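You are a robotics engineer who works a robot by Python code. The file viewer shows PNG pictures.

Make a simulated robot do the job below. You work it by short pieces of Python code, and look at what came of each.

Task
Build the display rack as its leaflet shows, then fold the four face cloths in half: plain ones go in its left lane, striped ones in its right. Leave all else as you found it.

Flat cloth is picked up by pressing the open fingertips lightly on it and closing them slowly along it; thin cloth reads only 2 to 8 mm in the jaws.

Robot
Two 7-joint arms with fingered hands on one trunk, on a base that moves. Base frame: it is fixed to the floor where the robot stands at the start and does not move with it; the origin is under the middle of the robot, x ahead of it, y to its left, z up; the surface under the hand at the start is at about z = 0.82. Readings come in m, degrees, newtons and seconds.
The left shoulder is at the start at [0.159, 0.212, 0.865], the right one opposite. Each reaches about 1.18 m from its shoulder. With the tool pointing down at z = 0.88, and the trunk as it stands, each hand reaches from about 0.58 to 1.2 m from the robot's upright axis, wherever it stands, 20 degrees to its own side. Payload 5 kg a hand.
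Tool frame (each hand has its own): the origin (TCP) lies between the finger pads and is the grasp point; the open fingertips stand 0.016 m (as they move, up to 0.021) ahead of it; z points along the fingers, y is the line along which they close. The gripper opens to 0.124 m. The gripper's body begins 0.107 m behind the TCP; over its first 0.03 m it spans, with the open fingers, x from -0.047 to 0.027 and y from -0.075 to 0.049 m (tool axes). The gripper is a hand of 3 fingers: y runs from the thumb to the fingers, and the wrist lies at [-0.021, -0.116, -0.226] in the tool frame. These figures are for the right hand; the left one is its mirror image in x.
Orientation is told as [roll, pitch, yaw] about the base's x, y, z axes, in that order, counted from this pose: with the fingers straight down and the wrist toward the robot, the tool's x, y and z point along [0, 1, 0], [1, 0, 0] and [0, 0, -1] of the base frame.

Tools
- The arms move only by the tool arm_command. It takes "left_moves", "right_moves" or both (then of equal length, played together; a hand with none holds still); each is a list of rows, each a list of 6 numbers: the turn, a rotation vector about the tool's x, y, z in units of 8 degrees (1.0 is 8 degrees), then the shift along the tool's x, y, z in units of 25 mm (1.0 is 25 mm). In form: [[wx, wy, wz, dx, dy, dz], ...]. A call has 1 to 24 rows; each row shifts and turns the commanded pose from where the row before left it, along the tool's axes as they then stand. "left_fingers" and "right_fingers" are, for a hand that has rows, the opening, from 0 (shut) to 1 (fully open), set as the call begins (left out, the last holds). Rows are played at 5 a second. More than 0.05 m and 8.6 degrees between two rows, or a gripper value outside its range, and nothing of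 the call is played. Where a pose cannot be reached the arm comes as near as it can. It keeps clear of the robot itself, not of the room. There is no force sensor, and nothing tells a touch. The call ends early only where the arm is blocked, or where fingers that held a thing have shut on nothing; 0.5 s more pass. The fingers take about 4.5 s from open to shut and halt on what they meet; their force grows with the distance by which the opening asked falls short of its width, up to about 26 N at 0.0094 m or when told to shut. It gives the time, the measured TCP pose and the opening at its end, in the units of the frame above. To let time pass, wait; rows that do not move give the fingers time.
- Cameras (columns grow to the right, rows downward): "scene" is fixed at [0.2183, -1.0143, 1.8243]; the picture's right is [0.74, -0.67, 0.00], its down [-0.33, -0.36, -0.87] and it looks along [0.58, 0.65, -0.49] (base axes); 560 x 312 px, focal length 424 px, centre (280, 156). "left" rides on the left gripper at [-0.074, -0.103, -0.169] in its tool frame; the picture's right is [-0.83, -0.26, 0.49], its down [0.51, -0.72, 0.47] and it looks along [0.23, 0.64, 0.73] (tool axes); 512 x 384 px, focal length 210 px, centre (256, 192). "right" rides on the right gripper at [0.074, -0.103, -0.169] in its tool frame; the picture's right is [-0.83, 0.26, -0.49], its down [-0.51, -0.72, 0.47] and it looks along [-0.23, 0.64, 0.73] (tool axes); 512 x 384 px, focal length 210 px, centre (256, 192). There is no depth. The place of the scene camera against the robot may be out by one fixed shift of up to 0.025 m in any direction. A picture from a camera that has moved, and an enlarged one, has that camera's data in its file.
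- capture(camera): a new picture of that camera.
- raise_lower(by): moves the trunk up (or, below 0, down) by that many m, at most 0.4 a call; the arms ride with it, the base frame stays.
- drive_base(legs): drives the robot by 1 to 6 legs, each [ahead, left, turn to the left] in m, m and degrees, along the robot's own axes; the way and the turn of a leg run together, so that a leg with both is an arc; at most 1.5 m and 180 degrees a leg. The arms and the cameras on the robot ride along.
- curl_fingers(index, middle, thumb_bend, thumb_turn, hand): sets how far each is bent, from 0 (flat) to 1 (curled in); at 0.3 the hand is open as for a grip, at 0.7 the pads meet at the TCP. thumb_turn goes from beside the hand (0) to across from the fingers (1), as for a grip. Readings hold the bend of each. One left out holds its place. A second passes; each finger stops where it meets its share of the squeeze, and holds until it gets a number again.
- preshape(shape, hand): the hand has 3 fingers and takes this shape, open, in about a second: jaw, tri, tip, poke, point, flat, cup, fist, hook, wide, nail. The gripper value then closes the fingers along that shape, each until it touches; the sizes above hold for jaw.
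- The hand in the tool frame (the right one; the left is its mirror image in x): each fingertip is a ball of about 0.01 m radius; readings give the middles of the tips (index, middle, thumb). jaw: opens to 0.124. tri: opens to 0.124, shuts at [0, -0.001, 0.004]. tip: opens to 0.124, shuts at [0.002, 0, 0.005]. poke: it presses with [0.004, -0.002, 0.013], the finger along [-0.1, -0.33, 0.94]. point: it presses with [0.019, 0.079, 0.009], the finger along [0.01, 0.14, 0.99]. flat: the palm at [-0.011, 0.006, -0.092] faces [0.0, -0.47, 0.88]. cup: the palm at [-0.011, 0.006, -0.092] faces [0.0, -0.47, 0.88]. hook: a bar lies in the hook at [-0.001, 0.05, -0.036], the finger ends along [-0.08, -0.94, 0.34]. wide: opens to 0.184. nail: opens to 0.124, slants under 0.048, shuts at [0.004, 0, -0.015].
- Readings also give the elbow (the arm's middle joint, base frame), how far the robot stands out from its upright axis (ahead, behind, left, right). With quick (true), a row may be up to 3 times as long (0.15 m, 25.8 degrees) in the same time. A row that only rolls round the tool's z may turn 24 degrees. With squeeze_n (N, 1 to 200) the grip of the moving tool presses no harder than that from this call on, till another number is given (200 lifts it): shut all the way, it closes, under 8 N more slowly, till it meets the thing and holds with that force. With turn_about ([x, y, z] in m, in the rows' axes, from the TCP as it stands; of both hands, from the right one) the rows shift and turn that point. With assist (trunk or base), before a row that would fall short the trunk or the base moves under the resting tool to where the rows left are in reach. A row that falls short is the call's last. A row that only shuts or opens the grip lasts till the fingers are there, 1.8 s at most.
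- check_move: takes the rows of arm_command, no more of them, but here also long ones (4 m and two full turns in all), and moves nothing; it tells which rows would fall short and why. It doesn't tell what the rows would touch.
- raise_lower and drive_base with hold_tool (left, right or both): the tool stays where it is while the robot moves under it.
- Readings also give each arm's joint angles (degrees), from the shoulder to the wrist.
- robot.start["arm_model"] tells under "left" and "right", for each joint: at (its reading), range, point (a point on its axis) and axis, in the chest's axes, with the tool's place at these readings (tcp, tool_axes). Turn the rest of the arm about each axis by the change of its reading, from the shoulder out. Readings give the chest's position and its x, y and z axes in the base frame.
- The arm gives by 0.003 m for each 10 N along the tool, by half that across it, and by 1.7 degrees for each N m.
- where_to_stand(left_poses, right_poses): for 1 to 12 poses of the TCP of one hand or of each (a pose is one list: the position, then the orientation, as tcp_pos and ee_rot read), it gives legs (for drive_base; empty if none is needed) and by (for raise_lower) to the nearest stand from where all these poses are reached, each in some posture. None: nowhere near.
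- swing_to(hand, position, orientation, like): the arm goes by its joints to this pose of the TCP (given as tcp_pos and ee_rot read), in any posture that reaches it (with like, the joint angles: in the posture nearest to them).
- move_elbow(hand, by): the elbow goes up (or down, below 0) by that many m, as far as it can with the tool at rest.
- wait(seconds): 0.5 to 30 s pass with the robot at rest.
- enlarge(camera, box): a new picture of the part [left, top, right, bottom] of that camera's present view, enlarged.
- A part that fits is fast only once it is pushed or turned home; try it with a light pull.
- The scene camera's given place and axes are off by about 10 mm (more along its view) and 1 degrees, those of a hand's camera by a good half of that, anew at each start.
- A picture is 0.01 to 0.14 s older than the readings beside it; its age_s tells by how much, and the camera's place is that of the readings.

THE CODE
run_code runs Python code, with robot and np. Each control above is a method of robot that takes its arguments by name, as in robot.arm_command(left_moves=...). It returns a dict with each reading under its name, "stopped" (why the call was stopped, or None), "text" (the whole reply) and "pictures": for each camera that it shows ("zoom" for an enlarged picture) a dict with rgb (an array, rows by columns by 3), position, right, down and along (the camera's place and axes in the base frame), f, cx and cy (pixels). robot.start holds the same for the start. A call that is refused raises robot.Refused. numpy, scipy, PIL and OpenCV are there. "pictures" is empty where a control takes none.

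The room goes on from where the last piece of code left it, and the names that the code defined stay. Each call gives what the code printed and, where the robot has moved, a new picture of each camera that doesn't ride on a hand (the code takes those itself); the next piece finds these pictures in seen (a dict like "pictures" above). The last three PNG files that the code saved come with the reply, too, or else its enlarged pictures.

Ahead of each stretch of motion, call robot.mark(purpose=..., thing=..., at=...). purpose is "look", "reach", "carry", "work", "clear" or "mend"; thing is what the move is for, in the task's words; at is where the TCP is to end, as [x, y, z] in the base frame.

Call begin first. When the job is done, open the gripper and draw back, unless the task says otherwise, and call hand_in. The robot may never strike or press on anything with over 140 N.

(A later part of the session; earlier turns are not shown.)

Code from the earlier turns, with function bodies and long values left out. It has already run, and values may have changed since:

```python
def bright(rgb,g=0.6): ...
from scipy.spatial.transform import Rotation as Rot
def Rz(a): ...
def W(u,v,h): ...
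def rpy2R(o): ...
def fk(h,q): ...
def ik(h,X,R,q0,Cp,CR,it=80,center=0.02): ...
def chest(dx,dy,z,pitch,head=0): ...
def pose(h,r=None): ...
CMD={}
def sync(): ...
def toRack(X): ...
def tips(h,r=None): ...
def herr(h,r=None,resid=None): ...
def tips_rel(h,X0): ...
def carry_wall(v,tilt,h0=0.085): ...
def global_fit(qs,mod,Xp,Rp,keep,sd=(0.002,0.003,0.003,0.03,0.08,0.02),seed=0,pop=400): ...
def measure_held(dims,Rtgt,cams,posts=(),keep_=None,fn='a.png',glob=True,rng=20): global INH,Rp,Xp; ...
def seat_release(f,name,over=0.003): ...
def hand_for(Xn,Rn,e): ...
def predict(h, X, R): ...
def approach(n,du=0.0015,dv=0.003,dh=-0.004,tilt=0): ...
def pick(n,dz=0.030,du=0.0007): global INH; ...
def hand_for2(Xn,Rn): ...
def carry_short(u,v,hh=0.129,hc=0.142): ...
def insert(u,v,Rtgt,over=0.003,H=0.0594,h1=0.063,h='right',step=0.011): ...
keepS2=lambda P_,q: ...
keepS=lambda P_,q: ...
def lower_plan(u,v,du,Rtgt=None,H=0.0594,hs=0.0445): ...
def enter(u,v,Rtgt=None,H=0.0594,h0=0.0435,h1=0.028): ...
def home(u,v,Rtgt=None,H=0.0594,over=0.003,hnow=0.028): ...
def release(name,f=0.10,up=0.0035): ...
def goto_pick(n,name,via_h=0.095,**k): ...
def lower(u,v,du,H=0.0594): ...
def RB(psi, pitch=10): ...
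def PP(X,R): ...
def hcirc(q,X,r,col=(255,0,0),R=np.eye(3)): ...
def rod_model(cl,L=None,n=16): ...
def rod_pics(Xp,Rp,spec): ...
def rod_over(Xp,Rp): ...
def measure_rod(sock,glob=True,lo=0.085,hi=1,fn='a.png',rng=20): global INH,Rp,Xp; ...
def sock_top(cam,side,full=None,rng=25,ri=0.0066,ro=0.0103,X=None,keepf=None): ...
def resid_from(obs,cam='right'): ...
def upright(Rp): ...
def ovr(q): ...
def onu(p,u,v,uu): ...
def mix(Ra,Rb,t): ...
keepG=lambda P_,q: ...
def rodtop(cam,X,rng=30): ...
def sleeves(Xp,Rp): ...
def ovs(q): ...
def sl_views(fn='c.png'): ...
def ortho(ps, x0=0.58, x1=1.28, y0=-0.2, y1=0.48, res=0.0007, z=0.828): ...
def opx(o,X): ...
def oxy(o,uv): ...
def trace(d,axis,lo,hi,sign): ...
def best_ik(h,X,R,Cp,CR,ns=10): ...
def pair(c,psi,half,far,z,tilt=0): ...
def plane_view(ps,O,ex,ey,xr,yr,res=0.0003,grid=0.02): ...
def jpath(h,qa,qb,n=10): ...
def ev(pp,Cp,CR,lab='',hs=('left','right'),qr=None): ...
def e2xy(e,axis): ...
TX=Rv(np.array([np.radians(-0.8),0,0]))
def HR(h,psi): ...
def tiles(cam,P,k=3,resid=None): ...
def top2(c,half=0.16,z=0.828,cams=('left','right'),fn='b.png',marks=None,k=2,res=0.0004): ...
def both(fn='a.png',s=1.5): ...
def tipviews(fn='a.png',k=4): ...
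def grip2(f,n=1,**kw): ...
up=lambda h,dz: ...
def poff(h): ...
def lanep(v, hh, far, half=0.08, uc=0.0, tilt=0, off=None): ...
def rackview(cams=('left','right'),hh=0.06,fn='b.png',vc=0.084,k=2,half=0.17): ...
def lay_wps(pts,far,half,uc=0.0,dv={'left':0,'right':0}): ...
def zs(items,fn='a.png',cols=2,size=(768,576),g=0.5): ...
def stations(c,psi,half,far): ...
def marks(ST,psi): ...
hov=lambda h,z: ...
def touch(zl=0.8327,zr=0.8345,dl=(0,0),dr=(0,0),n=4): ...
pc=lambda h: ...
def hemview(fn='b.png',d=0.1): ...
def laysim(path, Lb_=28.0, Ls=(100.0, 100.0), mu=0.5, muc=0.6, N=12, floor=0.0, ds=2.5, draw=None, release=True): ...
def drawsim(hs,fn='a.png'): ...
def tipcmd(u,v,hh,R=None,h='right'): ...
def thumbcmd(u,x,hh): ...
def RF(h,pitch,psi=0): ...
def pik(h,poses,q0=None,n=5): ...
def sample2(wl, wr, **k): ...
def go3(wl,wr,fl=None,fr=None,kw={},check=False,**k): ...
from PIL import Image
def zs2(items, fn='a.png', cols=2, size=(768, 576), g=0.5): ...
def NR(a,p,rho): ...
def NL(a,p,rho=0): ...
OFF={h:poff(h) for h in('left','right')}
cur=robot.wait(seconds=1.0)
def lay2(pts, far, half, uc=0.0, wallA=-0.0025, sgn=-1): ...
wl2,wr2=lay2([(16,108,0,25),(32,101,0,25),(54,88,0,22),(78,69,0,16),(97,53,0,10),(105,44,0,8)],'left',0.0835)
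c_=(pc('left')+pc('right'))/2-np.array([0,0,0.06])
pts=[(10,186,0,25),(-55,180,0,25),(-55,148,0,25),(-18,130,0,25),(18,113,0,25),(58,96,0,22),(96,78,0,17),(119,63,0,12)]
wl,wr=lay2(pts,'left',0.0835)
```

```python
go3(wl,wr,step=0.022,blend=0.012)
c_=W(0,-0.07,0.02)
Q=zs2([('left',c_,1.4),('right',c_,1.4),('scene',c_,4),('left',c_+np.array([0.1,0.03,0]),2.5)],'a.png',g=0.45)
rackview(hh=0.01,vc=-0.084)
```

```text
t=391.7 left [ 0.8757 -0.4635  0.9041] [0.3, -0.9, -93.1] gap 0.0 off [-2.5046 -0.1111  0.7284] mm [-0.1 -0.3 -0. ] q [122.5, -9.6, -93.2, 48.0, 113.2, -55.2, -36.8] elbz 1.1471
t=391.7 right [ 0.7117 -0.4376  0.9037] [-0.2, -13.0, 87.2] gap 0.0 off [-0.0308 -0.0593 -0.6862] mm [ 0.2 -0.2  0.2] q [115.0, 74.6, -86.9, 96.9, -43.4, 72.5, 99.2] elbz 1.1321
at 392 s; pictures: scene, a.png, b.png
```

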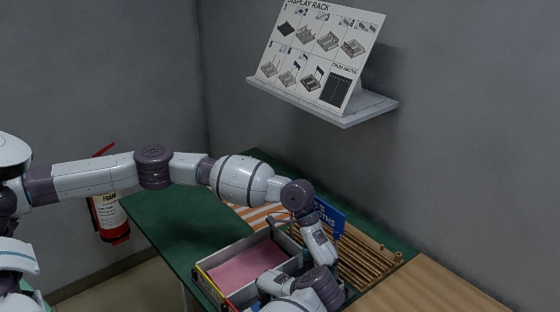

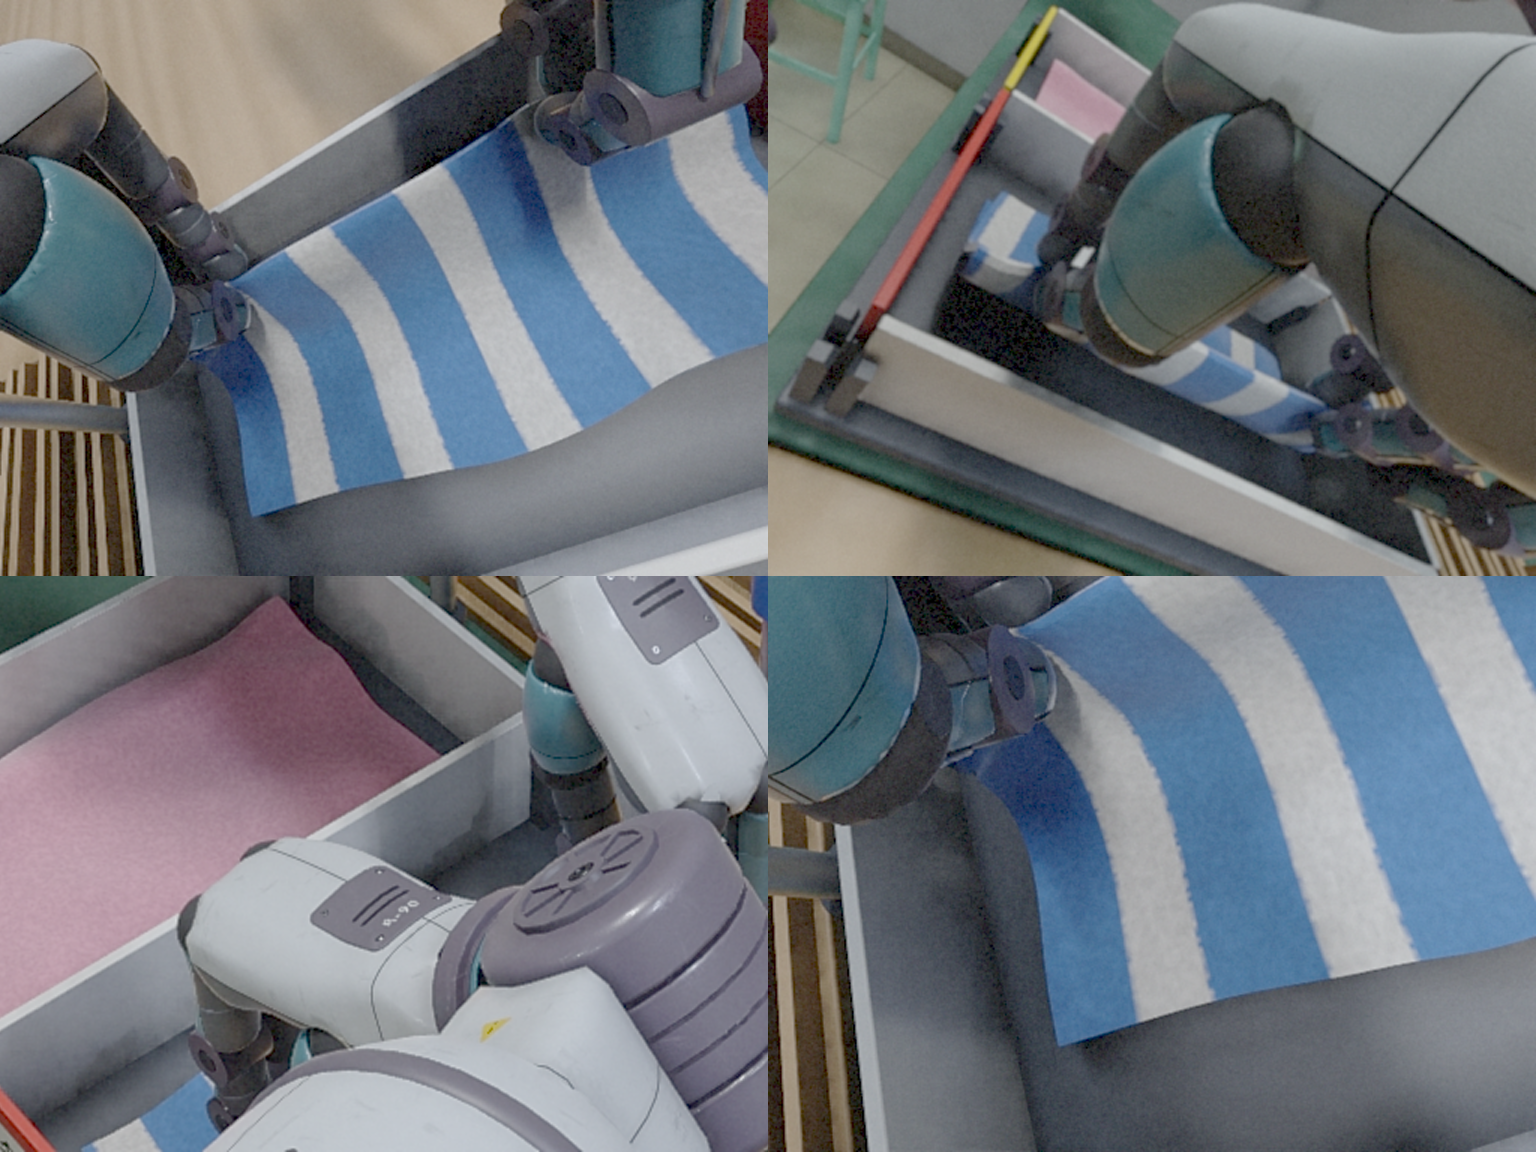

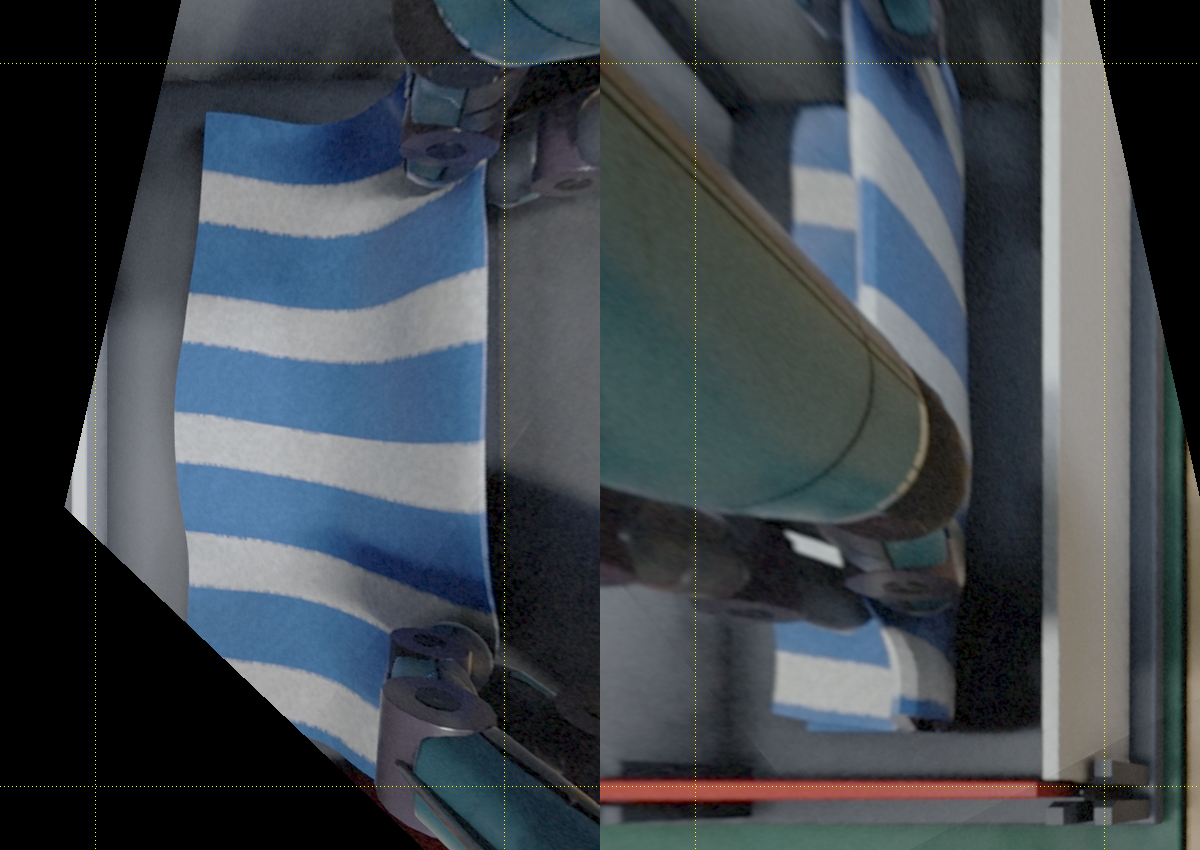

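```python
wl,wr=lay2([(105,44,0,8)],'left',0.0835)
go3(wl,wr,step=0.008)
robot.mark(purpose='clear',thing='blue striped face cloth',at=(CMD['left'][0]+[0,0.02,0.14]).round(3).tolist())
grip2(0.15,n=1)
wl=[up('left',0.05),(CMD['left'][0]+np.array([-0.005,0.03,0.15]),HR('left',-3))]; wr=[up('right',0.05),(CMD['right'][0]+np.array([0,0.03,0.15]),HR('right',-3))]
go3(wl,wr,step=0.025)
c_=W(0,-0.07,0.02)
Q=zs2([('left',c_,1.8),('right',c_,1.8),('scene',c_,4),('left',c_+np.array([0.1,0.03,0]),3.5)],'a.png',g=0.45)
rackview(hh=0.01,vc=-0.084)
```

```text
t=393.2 left [ 0.8773 -0.4492  0.8849] [0.3, -0.9, -93.0] gap 0.0 off [-1.6251  0.1334  0.7069] mm [-0.1 -0.3  0.1] q [121.1, -7.6, -93.5, 50.6, 112.0, -54.0, -36.6] elbz 1.1361
t=393.2 right [ 0.7129 -0.4234  0.8834] [-0.1, -8.8, 86.8] gap 0.0 off [ 0.8833 -0.3853 -1.1849] mm [-0.  -0.1 -0.1] q [114.8, 73.6, -87.8, 99.3, -48.6, 70.0, 102.8] elbz 1.1302
t=394.3 left [ 0.8774 -0.4492  0.8849] [0.3, -0.9, -93.1] gap 0.0195 off [-1.5251  0.1334  0.7069] mm [-0.1 -0.3 -0. ] q [121.1, -7.6, -93.5, 50.5, 112.0, -54.0, -36.7] elbz 1.136
t=394.3 right [ 0.7124 -0.4234  0.8835] [-0.1, -8.8, 86.7] gap 0.0173 off [ 0.3833 -0.3853 -1.0849] mm [-0.  -0.1 -0.2] q [114.8, 73.7, -87.8, 99.4, -48.6, 69.9, 102.9] elbz 1.1302
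[[-0.009, 0.019, 0.0055], [0.0159, 0.0189, 0.0047], [-0.0004, -0.0201, 0.0043]] [[0.0089, 0.0188, 0.0053], [-0.0148, 0.019, 0.0056], [-0.0003, -0.021, 0.0036]]
t=396.6 left [ 0.8717 -0.4196  1.0348] [0.0, -0.7, -93.0] gap 0.0195 off [-2.2251 -0.2666  0.6069] mm [ 0.1 -0.  -0. ] q [131.3, -3.5, -90.2, 55.6, 116.3, -61.2, -32.0] elbz 1.2218
t=396.6 right [ 0.7114 -0.3933  1.0339] [-0.2, -0.8, 87.2] gap 0.017 off [-0.6167 -0.2853 -0.6849] mm [-0.  -0.2  0.2] q [128.4, 70.4, -84.1, 103.4, -53.2, 80.6, 120.6] elbz 1.1751
at 397 s; pictures: scene, a.png, b.png
```

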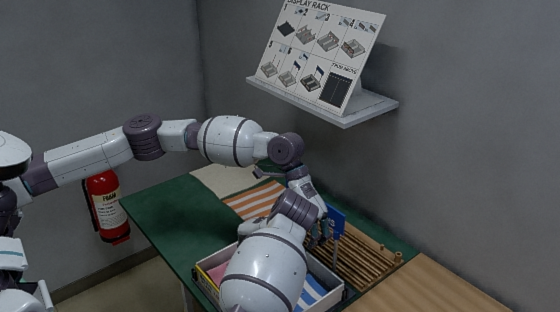

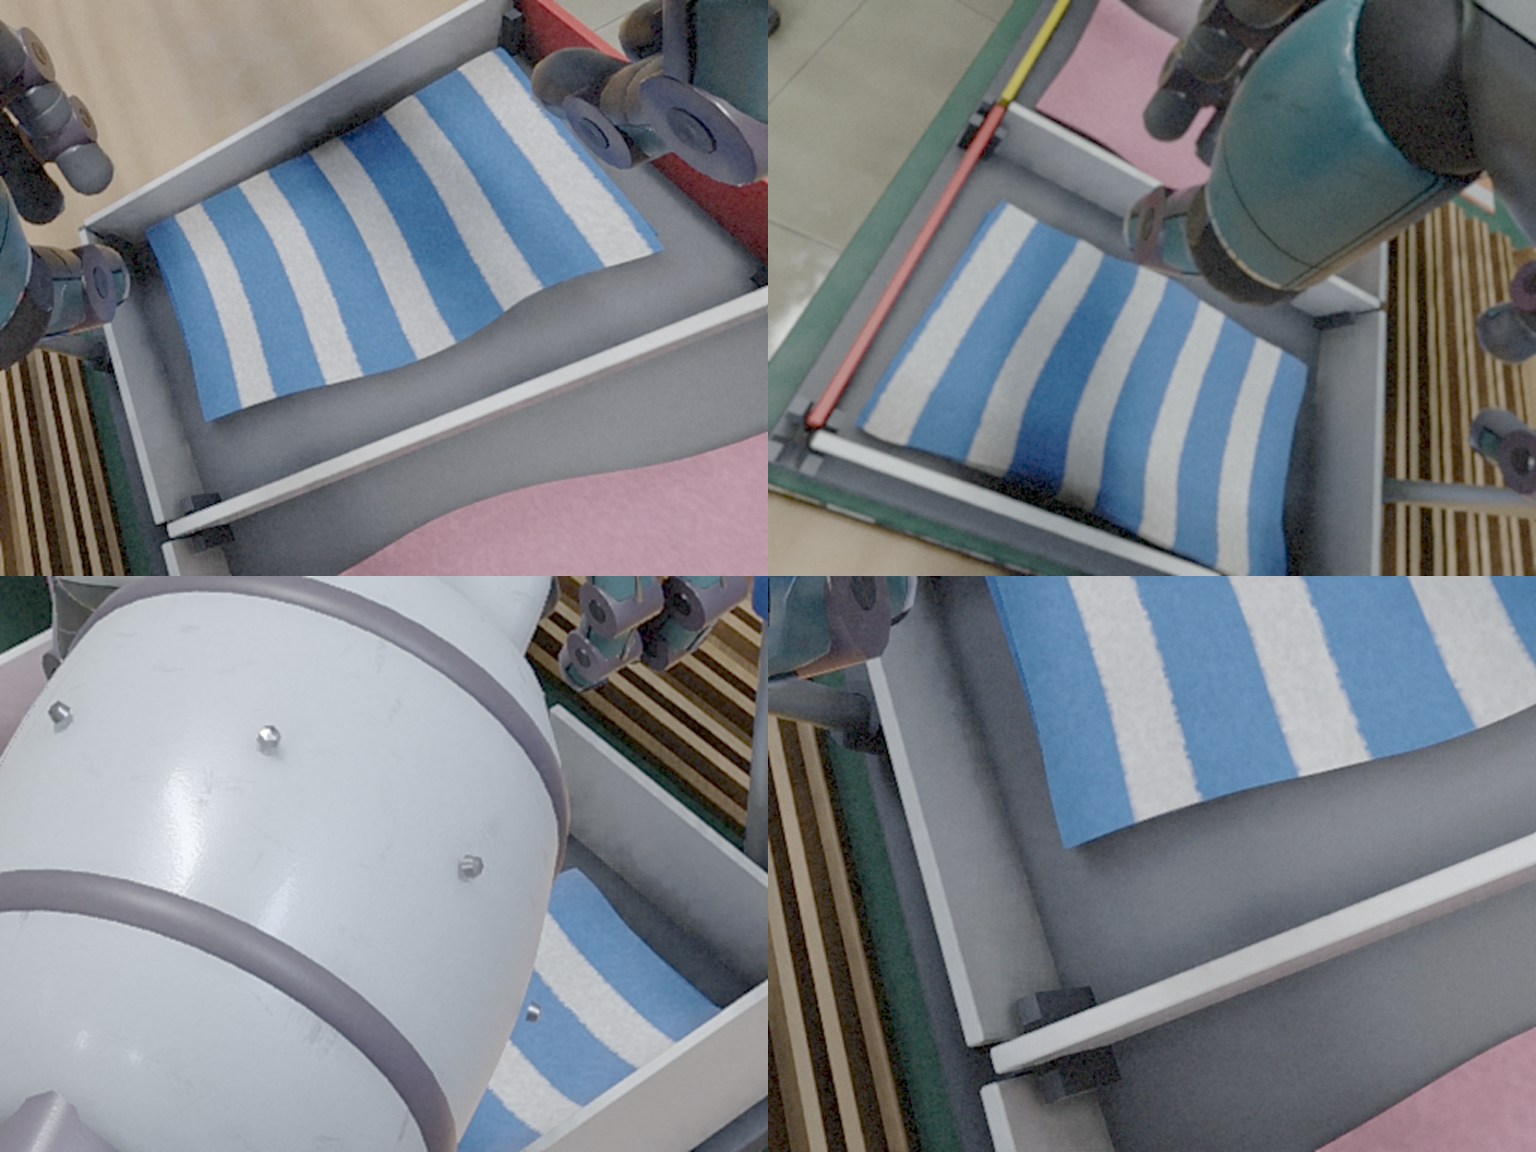

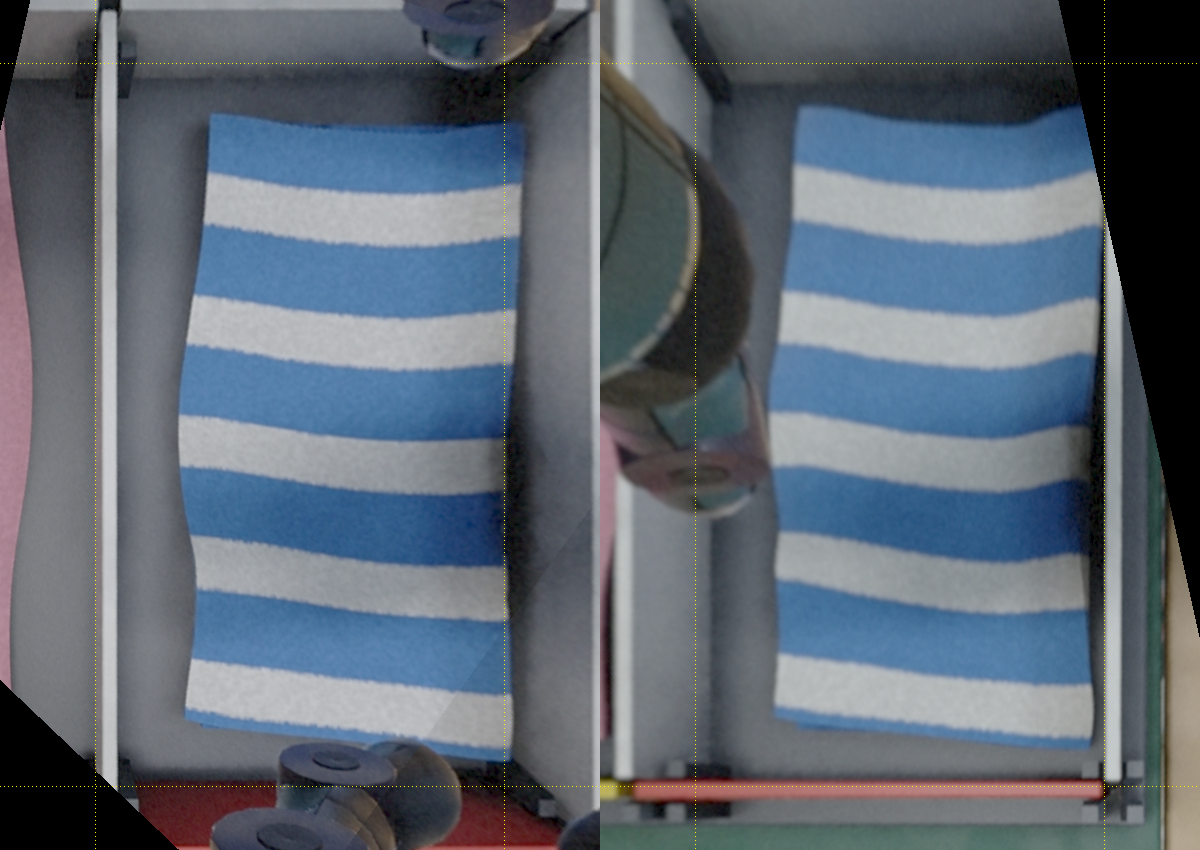

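```python
print(cur['stands out'],cur['robot x, y, heading'],cur['chest position'],cur['chest axes'],cur['trunk travel left (down, up)'])
Cp=np.array(cur['chest position']); CR=np.array(cur['chest axes']).T
for h in('left','right'):
    p,R,ps,ax=fk(h,cur[h+'_joint angles']); print(h,(Cp+ps@CR.T).round(3).tolist())
```

```text
[0.87, 0.29, 0.28, 0.73] [0.1162, -0.0082, -6.3] [0.1839, -0.0128, 1.1632] [[0.836, -0.0865, -0.5419], [0.1031, 0.9947, 0.0002], [0.539, -0.056, 0.8404]] [-0.344, 0.22]
left [[0.214, 0.113, 1.152], [0.222, 0.196, 1.152], [0.363, 0.173, 1.174], [0.683, 0.083, 1.222], [0.775, -0.03, 1.237], [0.9, -0.302, 1.259], [0.898, -0.336, 1.216]]
right [[0.187, -0.142, 1.152], [0.179, -0.225, 1.152], [0.213, -0.365, 1.157], [0.325, -0.681, 1.175], [0.465, -0.649, 1.203], [0.727, -0.512, 1.257], [0.728, -0.479, 1.214]]
at 397 s; pictures: none, as the robot has not moved
```

```python
def segd(a,b,P):
    t=np.clip(((P-a)@(b-a))/((b-a)@(b-a)),0,1); return np.linalg.norm(a+t[:,None]*(b-a)-P,axis=1),t
SG=np.array([W(0.172,v,hh) for v in np.linspace(-0.125,0.125,11) for hh in (0.19,0.225,0.26)])
def armclear(h,q,Cp_,CR_,P=SG):
    p,R,ps,ax=fk(h,q); ps=Cp_+ps@CR_.T; el=ps[3]; wr_=ps[5]; X=Cp_+CR_@p; R=CR_@R
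    d,t=segd(wr_,el,P); L=np.linalg.norm(el-wr_)*t; rad=np.interp(L,[0,0.06,0.1,0.16,0.23,0.3,0.45],[0.058,0.05,0.068,0.08,0.065,0.05,0.06])
    cam=X+R@np.array([0.074 if h=='right' else -0.074,-0.103,-0.169])
    d2,_=segd(wr_,X+R@np.array([0,0,-0.1]),P)
    return min((d-rad).min(),d2.min()-0.045,np.linalg.norm(P-cam,axis=1).min()-0.03)
pitch0=np.degrees(np.arcsin(0.5419)); 
def stand(bx,by,hd,z=1.163):
    d=Rz(np.radians(hd))@np.array([0.068,0.003,0]); return chest(bx+d[0],by+d[1],z,pitch0,hd)
qs0={h:np.array(cur[h+'_joint angles']) for h in('left','right')}
def evs(C_,pp,lab):
    s=lab
    for h in('left','right'):
        q,err,mg,el=ik(h,*pp[h],qs0[h],*C_,it=70); s+=f" | {h[0]} e{err*1000:.0f} m{mg.min():.0f}@{mg.argmin()+1} j4 {q[3]:.0f} j7 {q[6]:.0f} ez{el[2]:.2f} cl{armclear(h,q,*C_)*1000:.0f}"
    print(s)
cases={'or pick':pair((1.075,-0.012),-4.5,0.083,'left',0.834),'R out':pair(W(0,-0.222,0),-3,0.083,'left',1.0),'R wall':pair(W(0,-0.15,0),-3,0.083,'left',0.96),'R end':pair(W(0,-0.06,0),-3,0.083,'left',0.89),'cr pick':pair((1.094,0.262),-2.3,0.083,'left',0.834),'L end':pair(W(0,0.055,0),-3,0.083,'left',0.89)}
for b in ((0.26,-0.01,-6.3),(0.27,0.05,-10),(0.28,0.1,-15),(0.3,0.05,-15),(0.3,0.1,-6)):
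    print(b); C_=stand(*b)
    for k,pp in cases.items(): evs(C_,pp,f'  {k:8s}')
```

```text
(0.26, -0.01, -6.3)
  or pick  | l e0 m42@6 j4 60 j7 -62 ez1.05 cl235 | r e0 m30@7 j4 91 j7 142 ez1.13 cl-24
  R out    | l e0 m8@2 j4 61 j7 -13 ez1.17 cl64 | r e0 m26@6 j4 109 j7 105 ez1.16 cl228
  R wall   | l e0 m18@2 j4 74 j7 -9 ez1.14 cl37 | r e0 m27@4 j4 117 j7 111 ez1.16 cl210
  R end    | l e0 m29@2 j4 87 j7 -8 ez1.10 cl13 | r e0 m20@4 j4 124 j7 118 ez1.14 cl182
  cr pick  | l e0 m32@6 j4 52 j7 -80 ez1.07 cl475 | r e0 m21@2 j4 67 j7 147 ez1.13 cl96
  L end    | l e0 m43@2 j4 99 j7 -10 ez1.10 cl26 | r e0 m13@4 j4 131 j7 135 ez1.13 cl177
(0.27, 0.05, -10)
  or pick  | l e0 m45@6 j4 64 j7 -56 ez1.05 cl235 | r e0 m35@7 j4 91 j7 137 ez1.12 cl-17
  R out    | l e0 m4@2 j4 52 j7 -14 ez1.18 cl64 | r e0 m21@6 j4 101 j7 100 ez1.16 cl228
  R wall   | l e0 m15@2 j4 68 j7 -8 ez1.14 cl37 | r e0 m31@6 j4 110 j7 105 ez1.15 cl210
  R end    | l e0 m27@2 j4 83 j7 -6 ez1.10 cl13 | r e0 m25@4 j4 119 j7 111 ez1.14 cl182
  cr pick  | l e0 m36@6 j4 62 j7 -73 ez1.06 cl475 | r e0 m23@2 j4 73 j7 145 ez1.13 cl102
  L end    | l e0 m41@2 j4 97 j7 -5 ez1.10 cl26 | r e0 m17@4 j4 127 j7 126 ez1.13 cl177
(0.28, 0.1, -15)
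  or pick  | l e0 m48@6 j4 69 j7 -51 ez1.05 cl235 | r e0 m39@7 j4 90 j7 133 ez1.11 cl-9
  R out    | l e0 m4@2 j4 46 j7 -14 ez1.18 cl64 | r e0 m18@6 j4 93 j7 95 ez1.16 cl228
  R wall   | l e0 m15@2 j4 65 j7 -7 ez1.15 cl37 | r e0 m27@6 j4 103 j7 100 ez1.15 cl210
  R end    | l e0 m28@2 j4 81 j7 -3 ez1.11 cl13 | r e0 m31@4 j4 113 j7 106 ez1.13 cl182
  cr pick  | l e0 m41@6 j4 70 j7 -68 ez1.07 cl475 | r e0 m23@2 j4 75 j7 143 ez1.13 cl115
  L end    | l e0 m41@2 j4 96 j7 -1 ez1.11 cl26 | r e0 m21@4 j4 123 j7 120 ez1.13 cl177
(0.3, 0.05, -15)
  or pick  | l e0 m49@6 j4 76 j7 -51 ez1.06 cl235 | r e0 m34@7 j4 93 j7 138 ez1.12 cl-19
  R out    | l e0 m12@2 j4 63 j7 -5 ez1.17 cl64 | r e0 m22@6 j4 103 j7 100 ez1.16 cl228
  R wall   | l e0 m22@2 j4 77 j7 -0 ez1.15 cl31 | r e0 m31@6 j4 112 j7 105 ez1.15 cl210
  R end    | l e0 m34@2 j4 91 j7 2 ez1.11 cl13 | r e0 m24@4 j4 120 j7 112 ez1.13 cl182
  cr pick  | l e0 m41@6 j4 73 j7 -70 ez1.07 cl475 | r e0 m19@2 j4 75 j7 147 ez1.14 cl93
  L end    | l e0 m40@4 j4 104 j7 2 ez1.11 cl26 | r e0 m15@4 j4 129 j7 127 ez1.13 cl177
(0.3, 0.1, -6)
  or pick  | l e0 m44@2 j4 65 j7 -52 ez1.05 cl235 | r e0 m35@7 j4 100 j7 137 ez1.11 cl-17
  R out    | l e73 m0@2 j4 50 j7 -8 ez1.19 cl16 | r e0 m19@6 j4 98 j7 92 ez1.17 cl228
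  R wall   | l e0 m3@2 j4 59 j7 -10 ez1.15 cl37 | r e0 m28@6 j4 108 j7 97 ez1.17 cl210
  R end    | l e0 m16@2 j4 76 j7 -5 ez1.10 cl13 | r e0 m26@4 j4 118 j7 102 ez1.16 cl182
  cr pick  | l e0 m40@6 j4 68 j7 -67 ez1.06 cl475 | r e0 m22@7 j4 86 j7 150 ez1.16 cl80
  L end    | l e0 m30@2 j4 92 j7 -3 ez1.11 cl26 | r e0 m15@4 j4 129 j7 118 ez1.15 cl177
at 397 s; pictures: none, as the robot has not moved
```

```python
def armclear(h,q,Cp_,CR_,P=SG):
    p,R,ps,ax=fk(h,q); ps=Cp_+ps@CR_.T; el=ps[3]; wr_=ps[5]; X=Cp_+CR_@p; R=CR_@R
    d,t=segd(wr_,el,P); L=np.linalg.norm(el-wr_)*t; rad=np.interp(L,[0,0.05,0.09,0.15,0.22,0.27,0.45],[0.058,0.045,0.058,0.072,0.058,0.045,0.06])
    cam=X+R@np.array([0.074 if h=='right' else -0.074,-0.103,-0.169])
    d2,_=segd(wr_,X+R@np.array([0,0,-0.1]),P)
    return min((d-rad).min(),d2.min()-0.045,np.linalg.norm(P-cam,axis=1).min()-0.03)
def nullscan(h,pose_,C_,steps=(0,-15,-30,-45)):
    q,err,mg,el=ik(h,*pose_,qs0[h],*C_,it=70); out=[]
    for s in range(4):
        out.append(f"ez{el[2]:.2f} m{mg.min():.0f}@{mg.argmin()+1} cl{armclear(h,q,*C_)*1000:.0f}")
        q2=q.copy(); q2[2]-=18; q2[0]+=12; q,err,mg,el=ik(h,*pose_,q2,*C_,it=40,center=0.0)
    return out
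for b in ((0.27,0.05,-10),(0.28,0.1,-15),(0.27,0.15,-15),(0.27,0.2,-18),(0.27,0.25,-20),(0.27,0.3,-20)):
    print(b,nullscan('right',cases['or pick']['right'],stand(*b)))
for b in ((0.27,0.2,-18),(0.27,0.25,-20)):
    print(b); C_=stand(*b)
    for k,pp in cases.items(): evs(C_,pp,f'  {k:8s}')
```

```text
(0.27, 0.05, -10) ['ez1.12 m35@7 cl-12', 'ez1.16 m38@7 cl-12', 'ez1.20 m34@3 cl-14', 'ez1.23 m27@3 cl-13']
(0.28, 0.1, -15) ['ez1.11 m39@7 cl-4', 'ez1.16 m43@7 cl-4', 'ez1.20 m35@3 cl-6', 'ez1.23 m28@3 cl-5']
(0.27, 0.15, -15) ['ez1.10 m44@7 cl4', 'ez1.15 m45@3 cl5', 'ez1.19 m36@3 cl4', 'ez1.22 m29@3 cl4']
(0.27, 0.2, -18) ['ez1.10 m50@7 cl13', 'ez1.14 m47@3 cl14', 'ez1.18 m37@3 cl13', 'ez1.22 m29@3 cl13']
(0.27, 0.25, -20) ['ez1.09 m49@6 cl21', 'ez1.14 m47@3 cl22', 'ez1.18 m38@3 cl22', 'ez1.21 m29@3 cl21']
(0.27, 0.3, -20) ['ez1.09 m46@6 cl29', 'ez1.14 m48@3 cl29', 'ez1.17 m38@3 cl29', 'ez1.21 m29@3 cl29']
(0.27, 0.2, -18)
  or pick  | l e0 m49@6 j4 62 j7 -49 ez1.06 cl235 | r e0 m50@7 j4 84 j7 122 ez1.10 cl13
  R out    | l e60 m0@2 j4 34 j7 -16 ez1.18 cl34 | r e0 m12@6 j4 75 j7 83 ez1.18 cl228
  R wall   | l e0 m3@2 j4 39 j7 -19 ez1.16 cl37 | r e0 m20@6 j4 87 j7 89 ez1.16 cl210
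  R end    | l e0 m18@2 j4 63 j7 -9 ez1.11 cl13 | r e0 m31@6 j4 99 j7 95 ez1.13 cl182
  cr pick  | l e0 m45@6 j4 71 j7 -61 ez1.06 cl475 | r e0 m28@2 j4 77 j7 136 ez1.11 cl154
  L end    | l e0 m33@2 j4 83 j7 -3 ez1.11 cl26 | r e0 m33@4 j4 111 j7 108 ez1.13 cl177
(0.27, 0.25, -20)
  or pick  | l e0 m47@2 j4 59 j7 -47 ez1.06 cl235 | r e0 m49@6 j4 81 j7 117 ez1.09 cl21
  R out    | l e81 m0@2 j4 33 j7 -15 ez1.18 cl41 | r e0 m9@6 j4 63 j7 75 ez1.19 cl228
  R wall   | l e22 m0@2 j4 31 j7 -21 ez1.16 cl35 | r e0 m17@6 j4 78 j7 83 ez1.16 cl210
  R end    | l e0 m13@2 j4 54 j7 -12 ez1.11 cl13 | r e0 m28@6 j4 91 j7 90 ez1.13 cl182
  cr pick  | l e0 m47@6 j4 72 j7 -58 ez1.06 cl475 | r e0 m31@2 j4 77 j7 133 ez1.11 cl174
  L end    | l e0 m30@2 j4 77 j7 -4 ez1.11 cl26 | r e0 m36@6 j4 105 j7 102 ez1.13 cl177
at 397 s; pictures: none, as the robot has not moved
```

```python
LEAN={'left':0.0,'right':0.0}
def HR(h,psi):
    l=LEAN[h]; d=np.degrees(np.arctan(0.008*np.tan(np.radians(l))/0.062))
    return Rz(np.radians(psi))@Rot.from_euler('y',-l,degrees=True).as_matrix()@rpy2R([0,0,-90 if h=='left' else 90])@TX@Rot.from_euler('x',SD*d,degrees=True).as_matrix()
tipsJ={'left':np.array([[-0.0079,0.0303,0.0046],[0.0163,0.0311,0.0046],[0,-0.0315,0.0035]]),'right':np.array([[0.0078,0.0313,0.0048],[-0.0155,0.0309,0.0046],[0.0003,-0.032,0.0038]])}
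for SD in (1,-1):
    LEAN={'left':0,'right':14}; print(SD,(tipsJ['right']@HR('right',0).T)[:,2].round(4),(tipsJ['left']@HR('left',0).T)[:,2].round(4))
def pr(c,psi,half,z):
    d=np.array([np.cos(np.radians(psi)),np.sin(np.radians(psi)),0]); c=np.array([c[0],c[1],z])
    return {'left':(c+half*d,HR('left',psi)),'right':(c-half*d,HR('right',psi))}
for lr in (8,14,20):
  LEAN={'left':0,'right':lr}
  cases={'or pick':pr((1.075,-0.012),-4.5,0.083,0.834),'or hov':pr((1.075,-0.012),-4.5,0.083,0.88),'R out':pr(W(0,-0.222,0),-3,0.083,1.0),'R end':pr(W(0,-0.06,0),-3,0.083,0.89),'cr pick':pr((1.094,0.262),-2.3,0.083,0.834),'L end':pr(W(0,0.055,0),-3,0.083,0.89)}
  for b in ((0.265,0.02,-12),):
    print(lr,b); C_=stand(*b)
    for k,pp in cases.items(): evs(C_,pp,f'  {k:8s}')
```

```text
1 [-0.0071 -0.0013 -0.0032] [-0.0042 -0.0042 -0.0039]
-1 [-0.0051  0.0007 -0.0052] [-0.0042 -0.0042 -0.0039]
8 (0.265, 0.02, -12)
  or pick  | l e0 m45@6 j4 66 j7 -58 ez1.05 cl236 | r e0 m32@7 j4 94 j7 140 ez1.11 cl10
  or hov   | l e0 m42@6 j4 67 j7 -56 ez1.07 cl224 | r e0 m31@7 j4 95 j7 141 ez1.14 cl11
  R out    | l e0 m12@2 j4 62 j7 -10 ez1.17 cl63 | r e0 m30@6 j4 106 j7 97 ez1.16 cl242
  R end    | l e0 m34@2 j4 88 j7 -5 ez1.10 cl13 | r e0 m21@4 j4 123 j7 109 ez1.14 cl213
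  cr pick  | l e0 m35@6 j4 60 j7 -76 ez1.06 cl476 | r e0 m20@2 j4 74 j7 150 ez1.11 cl111
  L end    | l e0 m43@4 j4 101 j7 -6 ez1.10 cl28 | r e0 m13@4 j4 131 j7 127 ez1.13 cl207
14 (0.265, 0.02, -12)
  or pick  | l e0 m45@6 j4 66 j7 -58 ez1.05 cl236 | r e0 m29@7 j4 98 j7 143 ez1.08 cl29
  or hov   | l e0 m42@6 j4 67 j7 -56 ez1.07 cl224 | r e0 m28@7 j4 99 j7 144 ez1.12 cl29
  R out    | l e0 m12@2 j4 62 j7 -10 ez1.17 cl63 | r e0 m35@6 j4 109 j7 92 ez1.16 cl252
  R end    | l e0 m34@2 j4 88 j7 -5 ez1.10 cl13 | r e0 m18@4 j4 126 j7 105 ez1.14 cl236
  cr pick  | l e0 m35@6 j4 60 j7 -76 ez1.06 cl476 | r e0 m19@7 j4 79 j7 153 ez1.04 cl122
  L end    | l e0 m43@4 j4 101 j7 -6 ez1.10 cl28 | r e0 m10@4 j4 134 j7 125 ez1.13 cl230
20 (0.265, 0.02, -12)
  or pick  | l e0 m45@6 j4 66 j7 -58 ez1.05 cl236 | r e0 m28@7 j4 102 j7 144 ez1.03 cl44
  or hov   | l e0 m42@6 j4 67 j7 -56 ez1.07 cl224 | r e0 m26@7 j4 103 j7 146 ez1.08 cl42
  R out    | l e0 m12@2 j4 62 j7 -10 ez1.17 cl63 | r e0 m33@4 j4 111 j7 87 ez1.16 cl262
  R end    | l e0 m34@2 j4 88 j7 -5 ez1.10 cl13 | r e0 m16@4 j4 128 j7 99 ez1.15 cl247
  cr pick  | l e0 m35@6 j4 60 j7 -76 ez1.06 cl476 | r e0 m21@2 j4 83 j7 150 ez0.95 cl155
  L end    | l e0 m43@4 j4 101 j7 -6 ez1.10 cl28 | r e0 m7@4 j4 137 j7 122 ez1.13 cl247
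at 397 s; pictures: none, as the robot has not moved
```

```python
SD=-1; LEAN={'left':0,'right':13}
wl=[(np.array([0.875,-0.12,1.03]),HR('left',-1)),(np.array([0.989,0.059,0.945]),HR('left',1.2))]
wr=[(np.array([0.715,-0.11,1.025]),HR('right',-1)),(np.array([0.823,0.055,0.945]),HR('right',1.2))]
go3(wl,wr,check=True,step=0.04)
robot.mark(purpose='reach',thing='orange striped face cloth',at=[1.158,-0.019,0.834])
go3(wl,wr,fl=0.34,fr=0.34,step=0.04)
print(cur['stands out'])
O_=top2((1.075,-0.012),half=0.17,z=0.831,cams=('left','right','scene'))
```

```text
16 every row is in reach
left fingertips at the last pose, as now bent (base frame): [[0.979, 0.04, 0.941], [1.004, 0.04, 0.941], [0.988, 0.079, 0.942]]
right fingertips at the last pose, as now bent (base frame): [[0.815, 0.074, 0.939], [0.838, 0.074, 0.944], [0.824, 0.035, 0.94]]
t=400.2 left [0.9884 0.0594 0.9454] [-0.2, -0.8, -89.2] gap 0.0418 off [-0.6  0.4  0.4] mm [-0.   0.2 -0.4] q [123.6, 39.1, -89.2, 72.0, 120.8, -68.3, -55.9] elbz 1.1579
t=400.2 right [0.823  0.0546 0.9446] [-13.1, -2.3, 91.6] gap 0.0377 off [ 0.  -0.4 -0.4] mm [-0.1 -0.1 -0.2] q [125.2, 28.4, -91.6, 101.9, -81.0, 48.5, 149.0] elbz 1.169
[0.93, 0.29, 0.57, 0.48]
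at 400 s; pictures: scene
```

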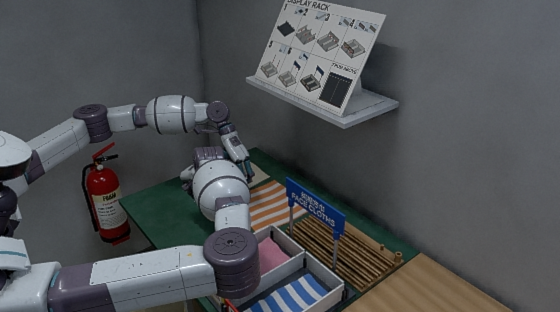

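```python
Image.fromarray(np.hstack([bright(O_[i]['rgb'],0.7) for i in (0,2)])).save('b.png')
both('a.png')
```

```text
at 400 s; pictures: b.png, a.png
```

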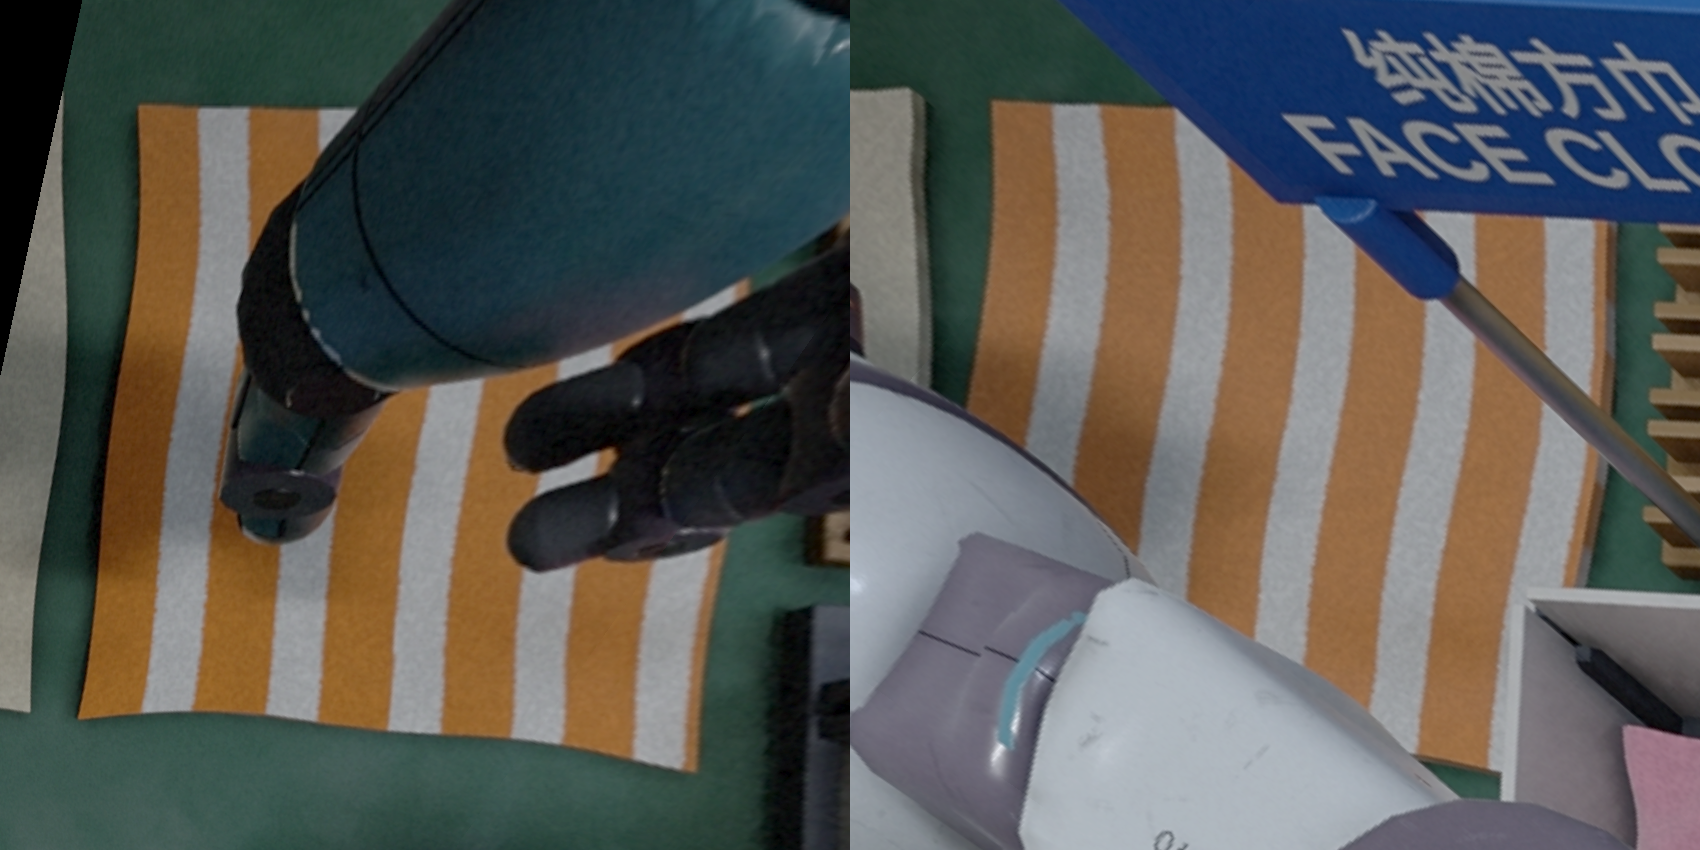

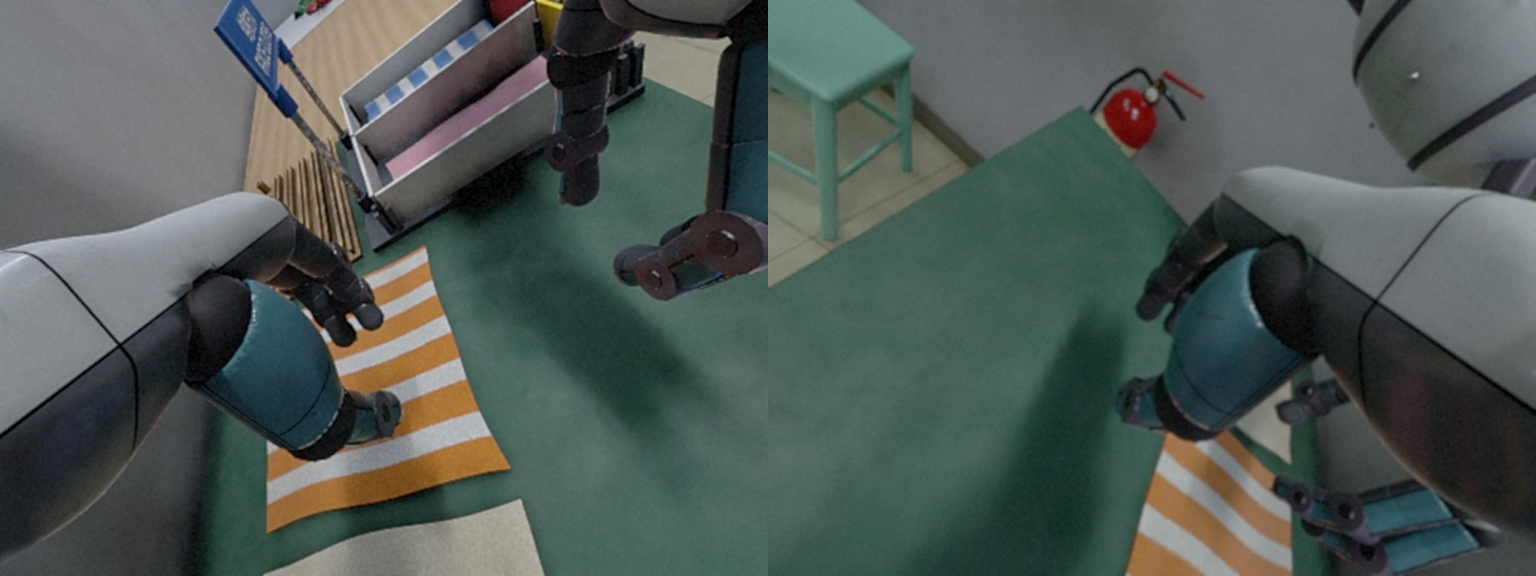

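```python
cur=robot.drive_base(legs=[[0.139,0.071,-5.7]]); print(cur['stopped'],cur['robot x, y, heading'],cur['chest position']); sync()
Cp=np.array(cur['chest position']); CR=np.array(cur['chest axes']).T
for h in('left','right'): print(h,pose(h)[0],cur[h+'_ee_rot'],cur[h+'_finger_gap'],cur[h+'_elbow'],round(armclear(h,cur[h+'_joint angles'],Cp,CR),3))
O_=top2((1.075,-0.012),half=0.17,z=0.831)
```

```text
None [0.2629, 0.0424, -11.8] [0.3282, 0.0292, 1.1631]
left [1.1352 0.0212 0.9467] [-0.1, -0.7, -94.8] 0.0418 [0.829, 0.4231, 1.1582] 0.238
right [0.9706 0.0329 0.9454] [-13.2, -2.4, 85.9] 0.0377 [0.6919, -0.4621, 1.169] 0.075
at 402 s; pictures: scene, b.png
```

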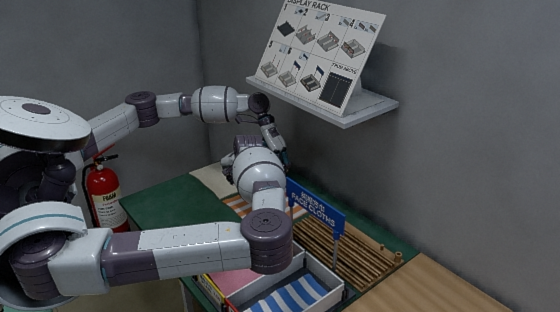

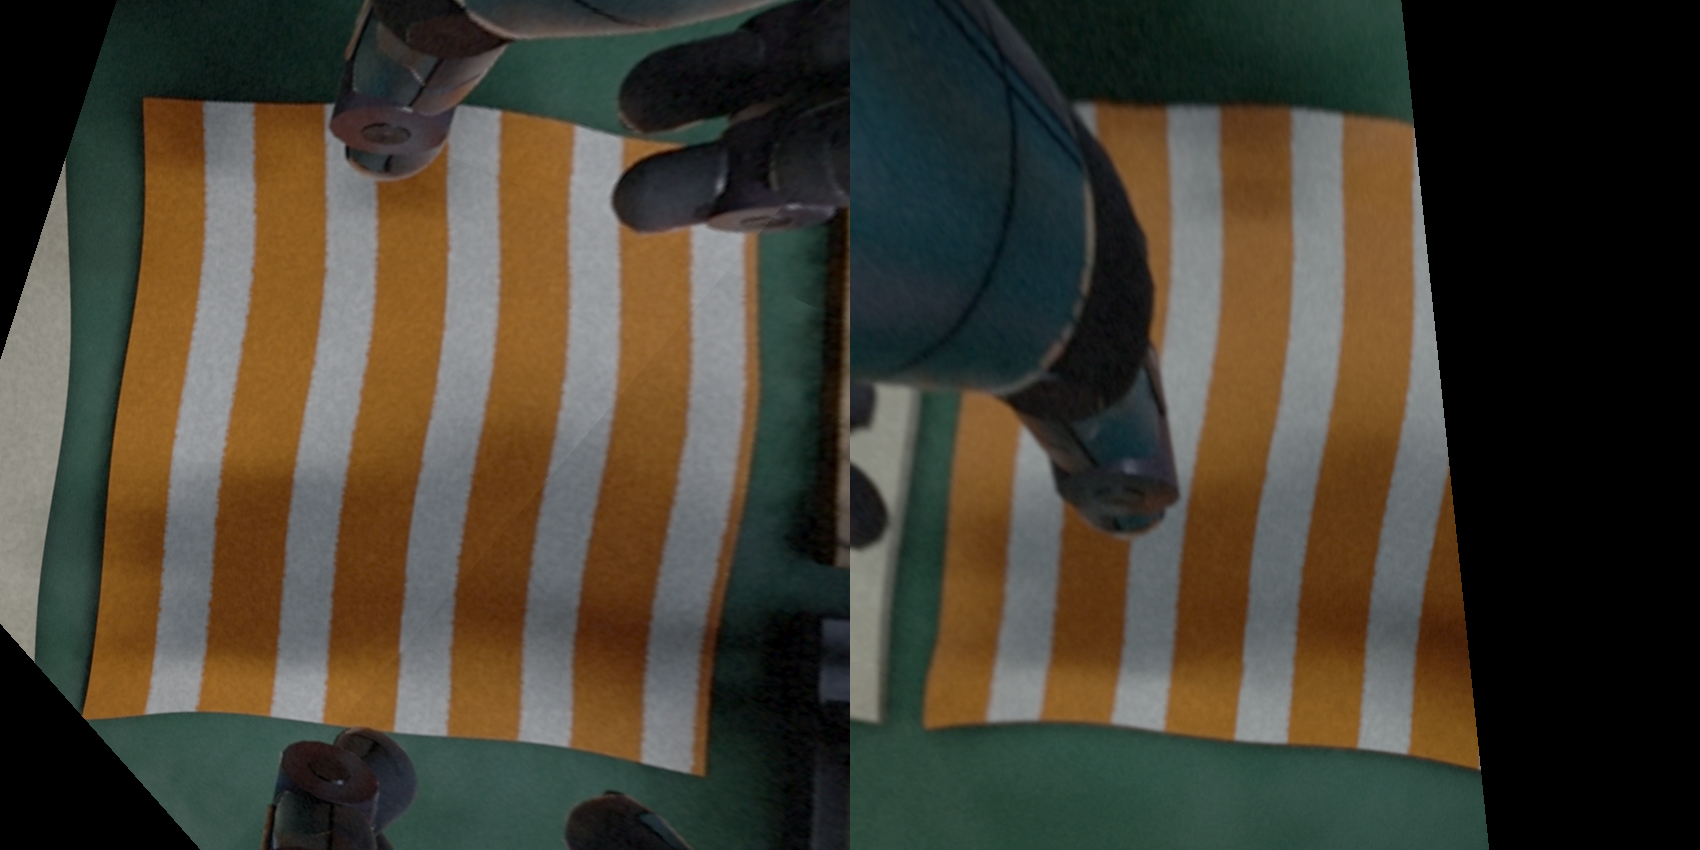

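```python
psi=-5.2
ST={'left':np.array([1.1534,-0.021,0.828]),'right':np.array([0.9882,-0.0027,0.828])}
for h in ST: ST[h]=ST[h]-herr(h)[1][:3]*[1,1,0]
go3([hov('left',0.86)],[hov('right',0.86)],check=True)
q,_,_,el=ik('right',*hov('right',0.834),cur['right_joint angles'],Cp,CR,center=0.0); print(armclear('right',q,Cp,CR),el)
go3([hov('left',0.86)],[hov('right',0.86)],fr=0.35,step=0.02)
print(round(armclear('right',cur['right_joint angles'],Cp,CR),3),cur['left_fingertips'],cur['right_fingertips'])
tp={h:tips(h)+herr(h)[1][:3] for h in('left','right')}; print(tp)
O_=top2((1.075,-0.012),half=0.17,z=0.831,marks=[np.r_[t[:2],0.831] for h in tp for t in tp[h]])
zs([('scene',W(0.172,0.125,0.24),4)],'a.png',cols=1,size=(1120,624))
```

```text
4 every row is in reach
left fingertips at the last pose, as now bent (base frame): [[1.142, -0.05, 0.855], [1.167, -0.052, 0.855], [1.158, 0.012, 0.855]]
right fingertips at the last pose, as now bent (base frame): [[0.983, 0.029, 0.854], [1.007, 0.027, 0.859], [0.987, -0.034, 0.854]]
0.03346219724123767 [ 0.68   -0.4741  1.1088]
t=403.9 left [ 1.1542 -0.0194  0.8596] [-0.3, -0.8, -95.4] gap 0.0418 off [ 0.7667  0.4891 -0.4   ] mm [ 0.   0.3 -0.2] q [117.8, 33.0, -89.7, 65.1, 119.5, -64.5, -60.1] elbz 1.115
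t=403.9 right [ 0.9887 -0.0031  0.8594] [-13.1, -2.4, 85.4] gap 0.0405 off [ 0.8369 -0.0115 -0.6   ] mm [-0.  -0.1  0. ] q [118.7, 30.6, -93.4, 99.2, -83.1, 45.1, 142.7] elbz 1.119
0.035 [[-0.0086, 0.0311, 0.0044], [0.0161, 0.0311, 0.0048], [0.0013, -0.0323, 0.0037]] [[0.0089, 0.031, 0.0046], [-0.0154, 0.0323, 0.005], [-0.0002, -0.0321, 0.0037]]
{'left': array([[ 1.1426, -0.0508,  0.8564],
       [ 1.1672, -0.0531,  0.8558],
       [ 1.1585,  0.0114,  0.8561]]), 'right': array([[ 0.9842,  0.0291,  0.8564],
       [ 1.008 ,  0.0282,  0.8615],
       [ 0.9878, -0.0346,  0.8567]])}
at 404 s; pictures: scene, b.png, a.png
```

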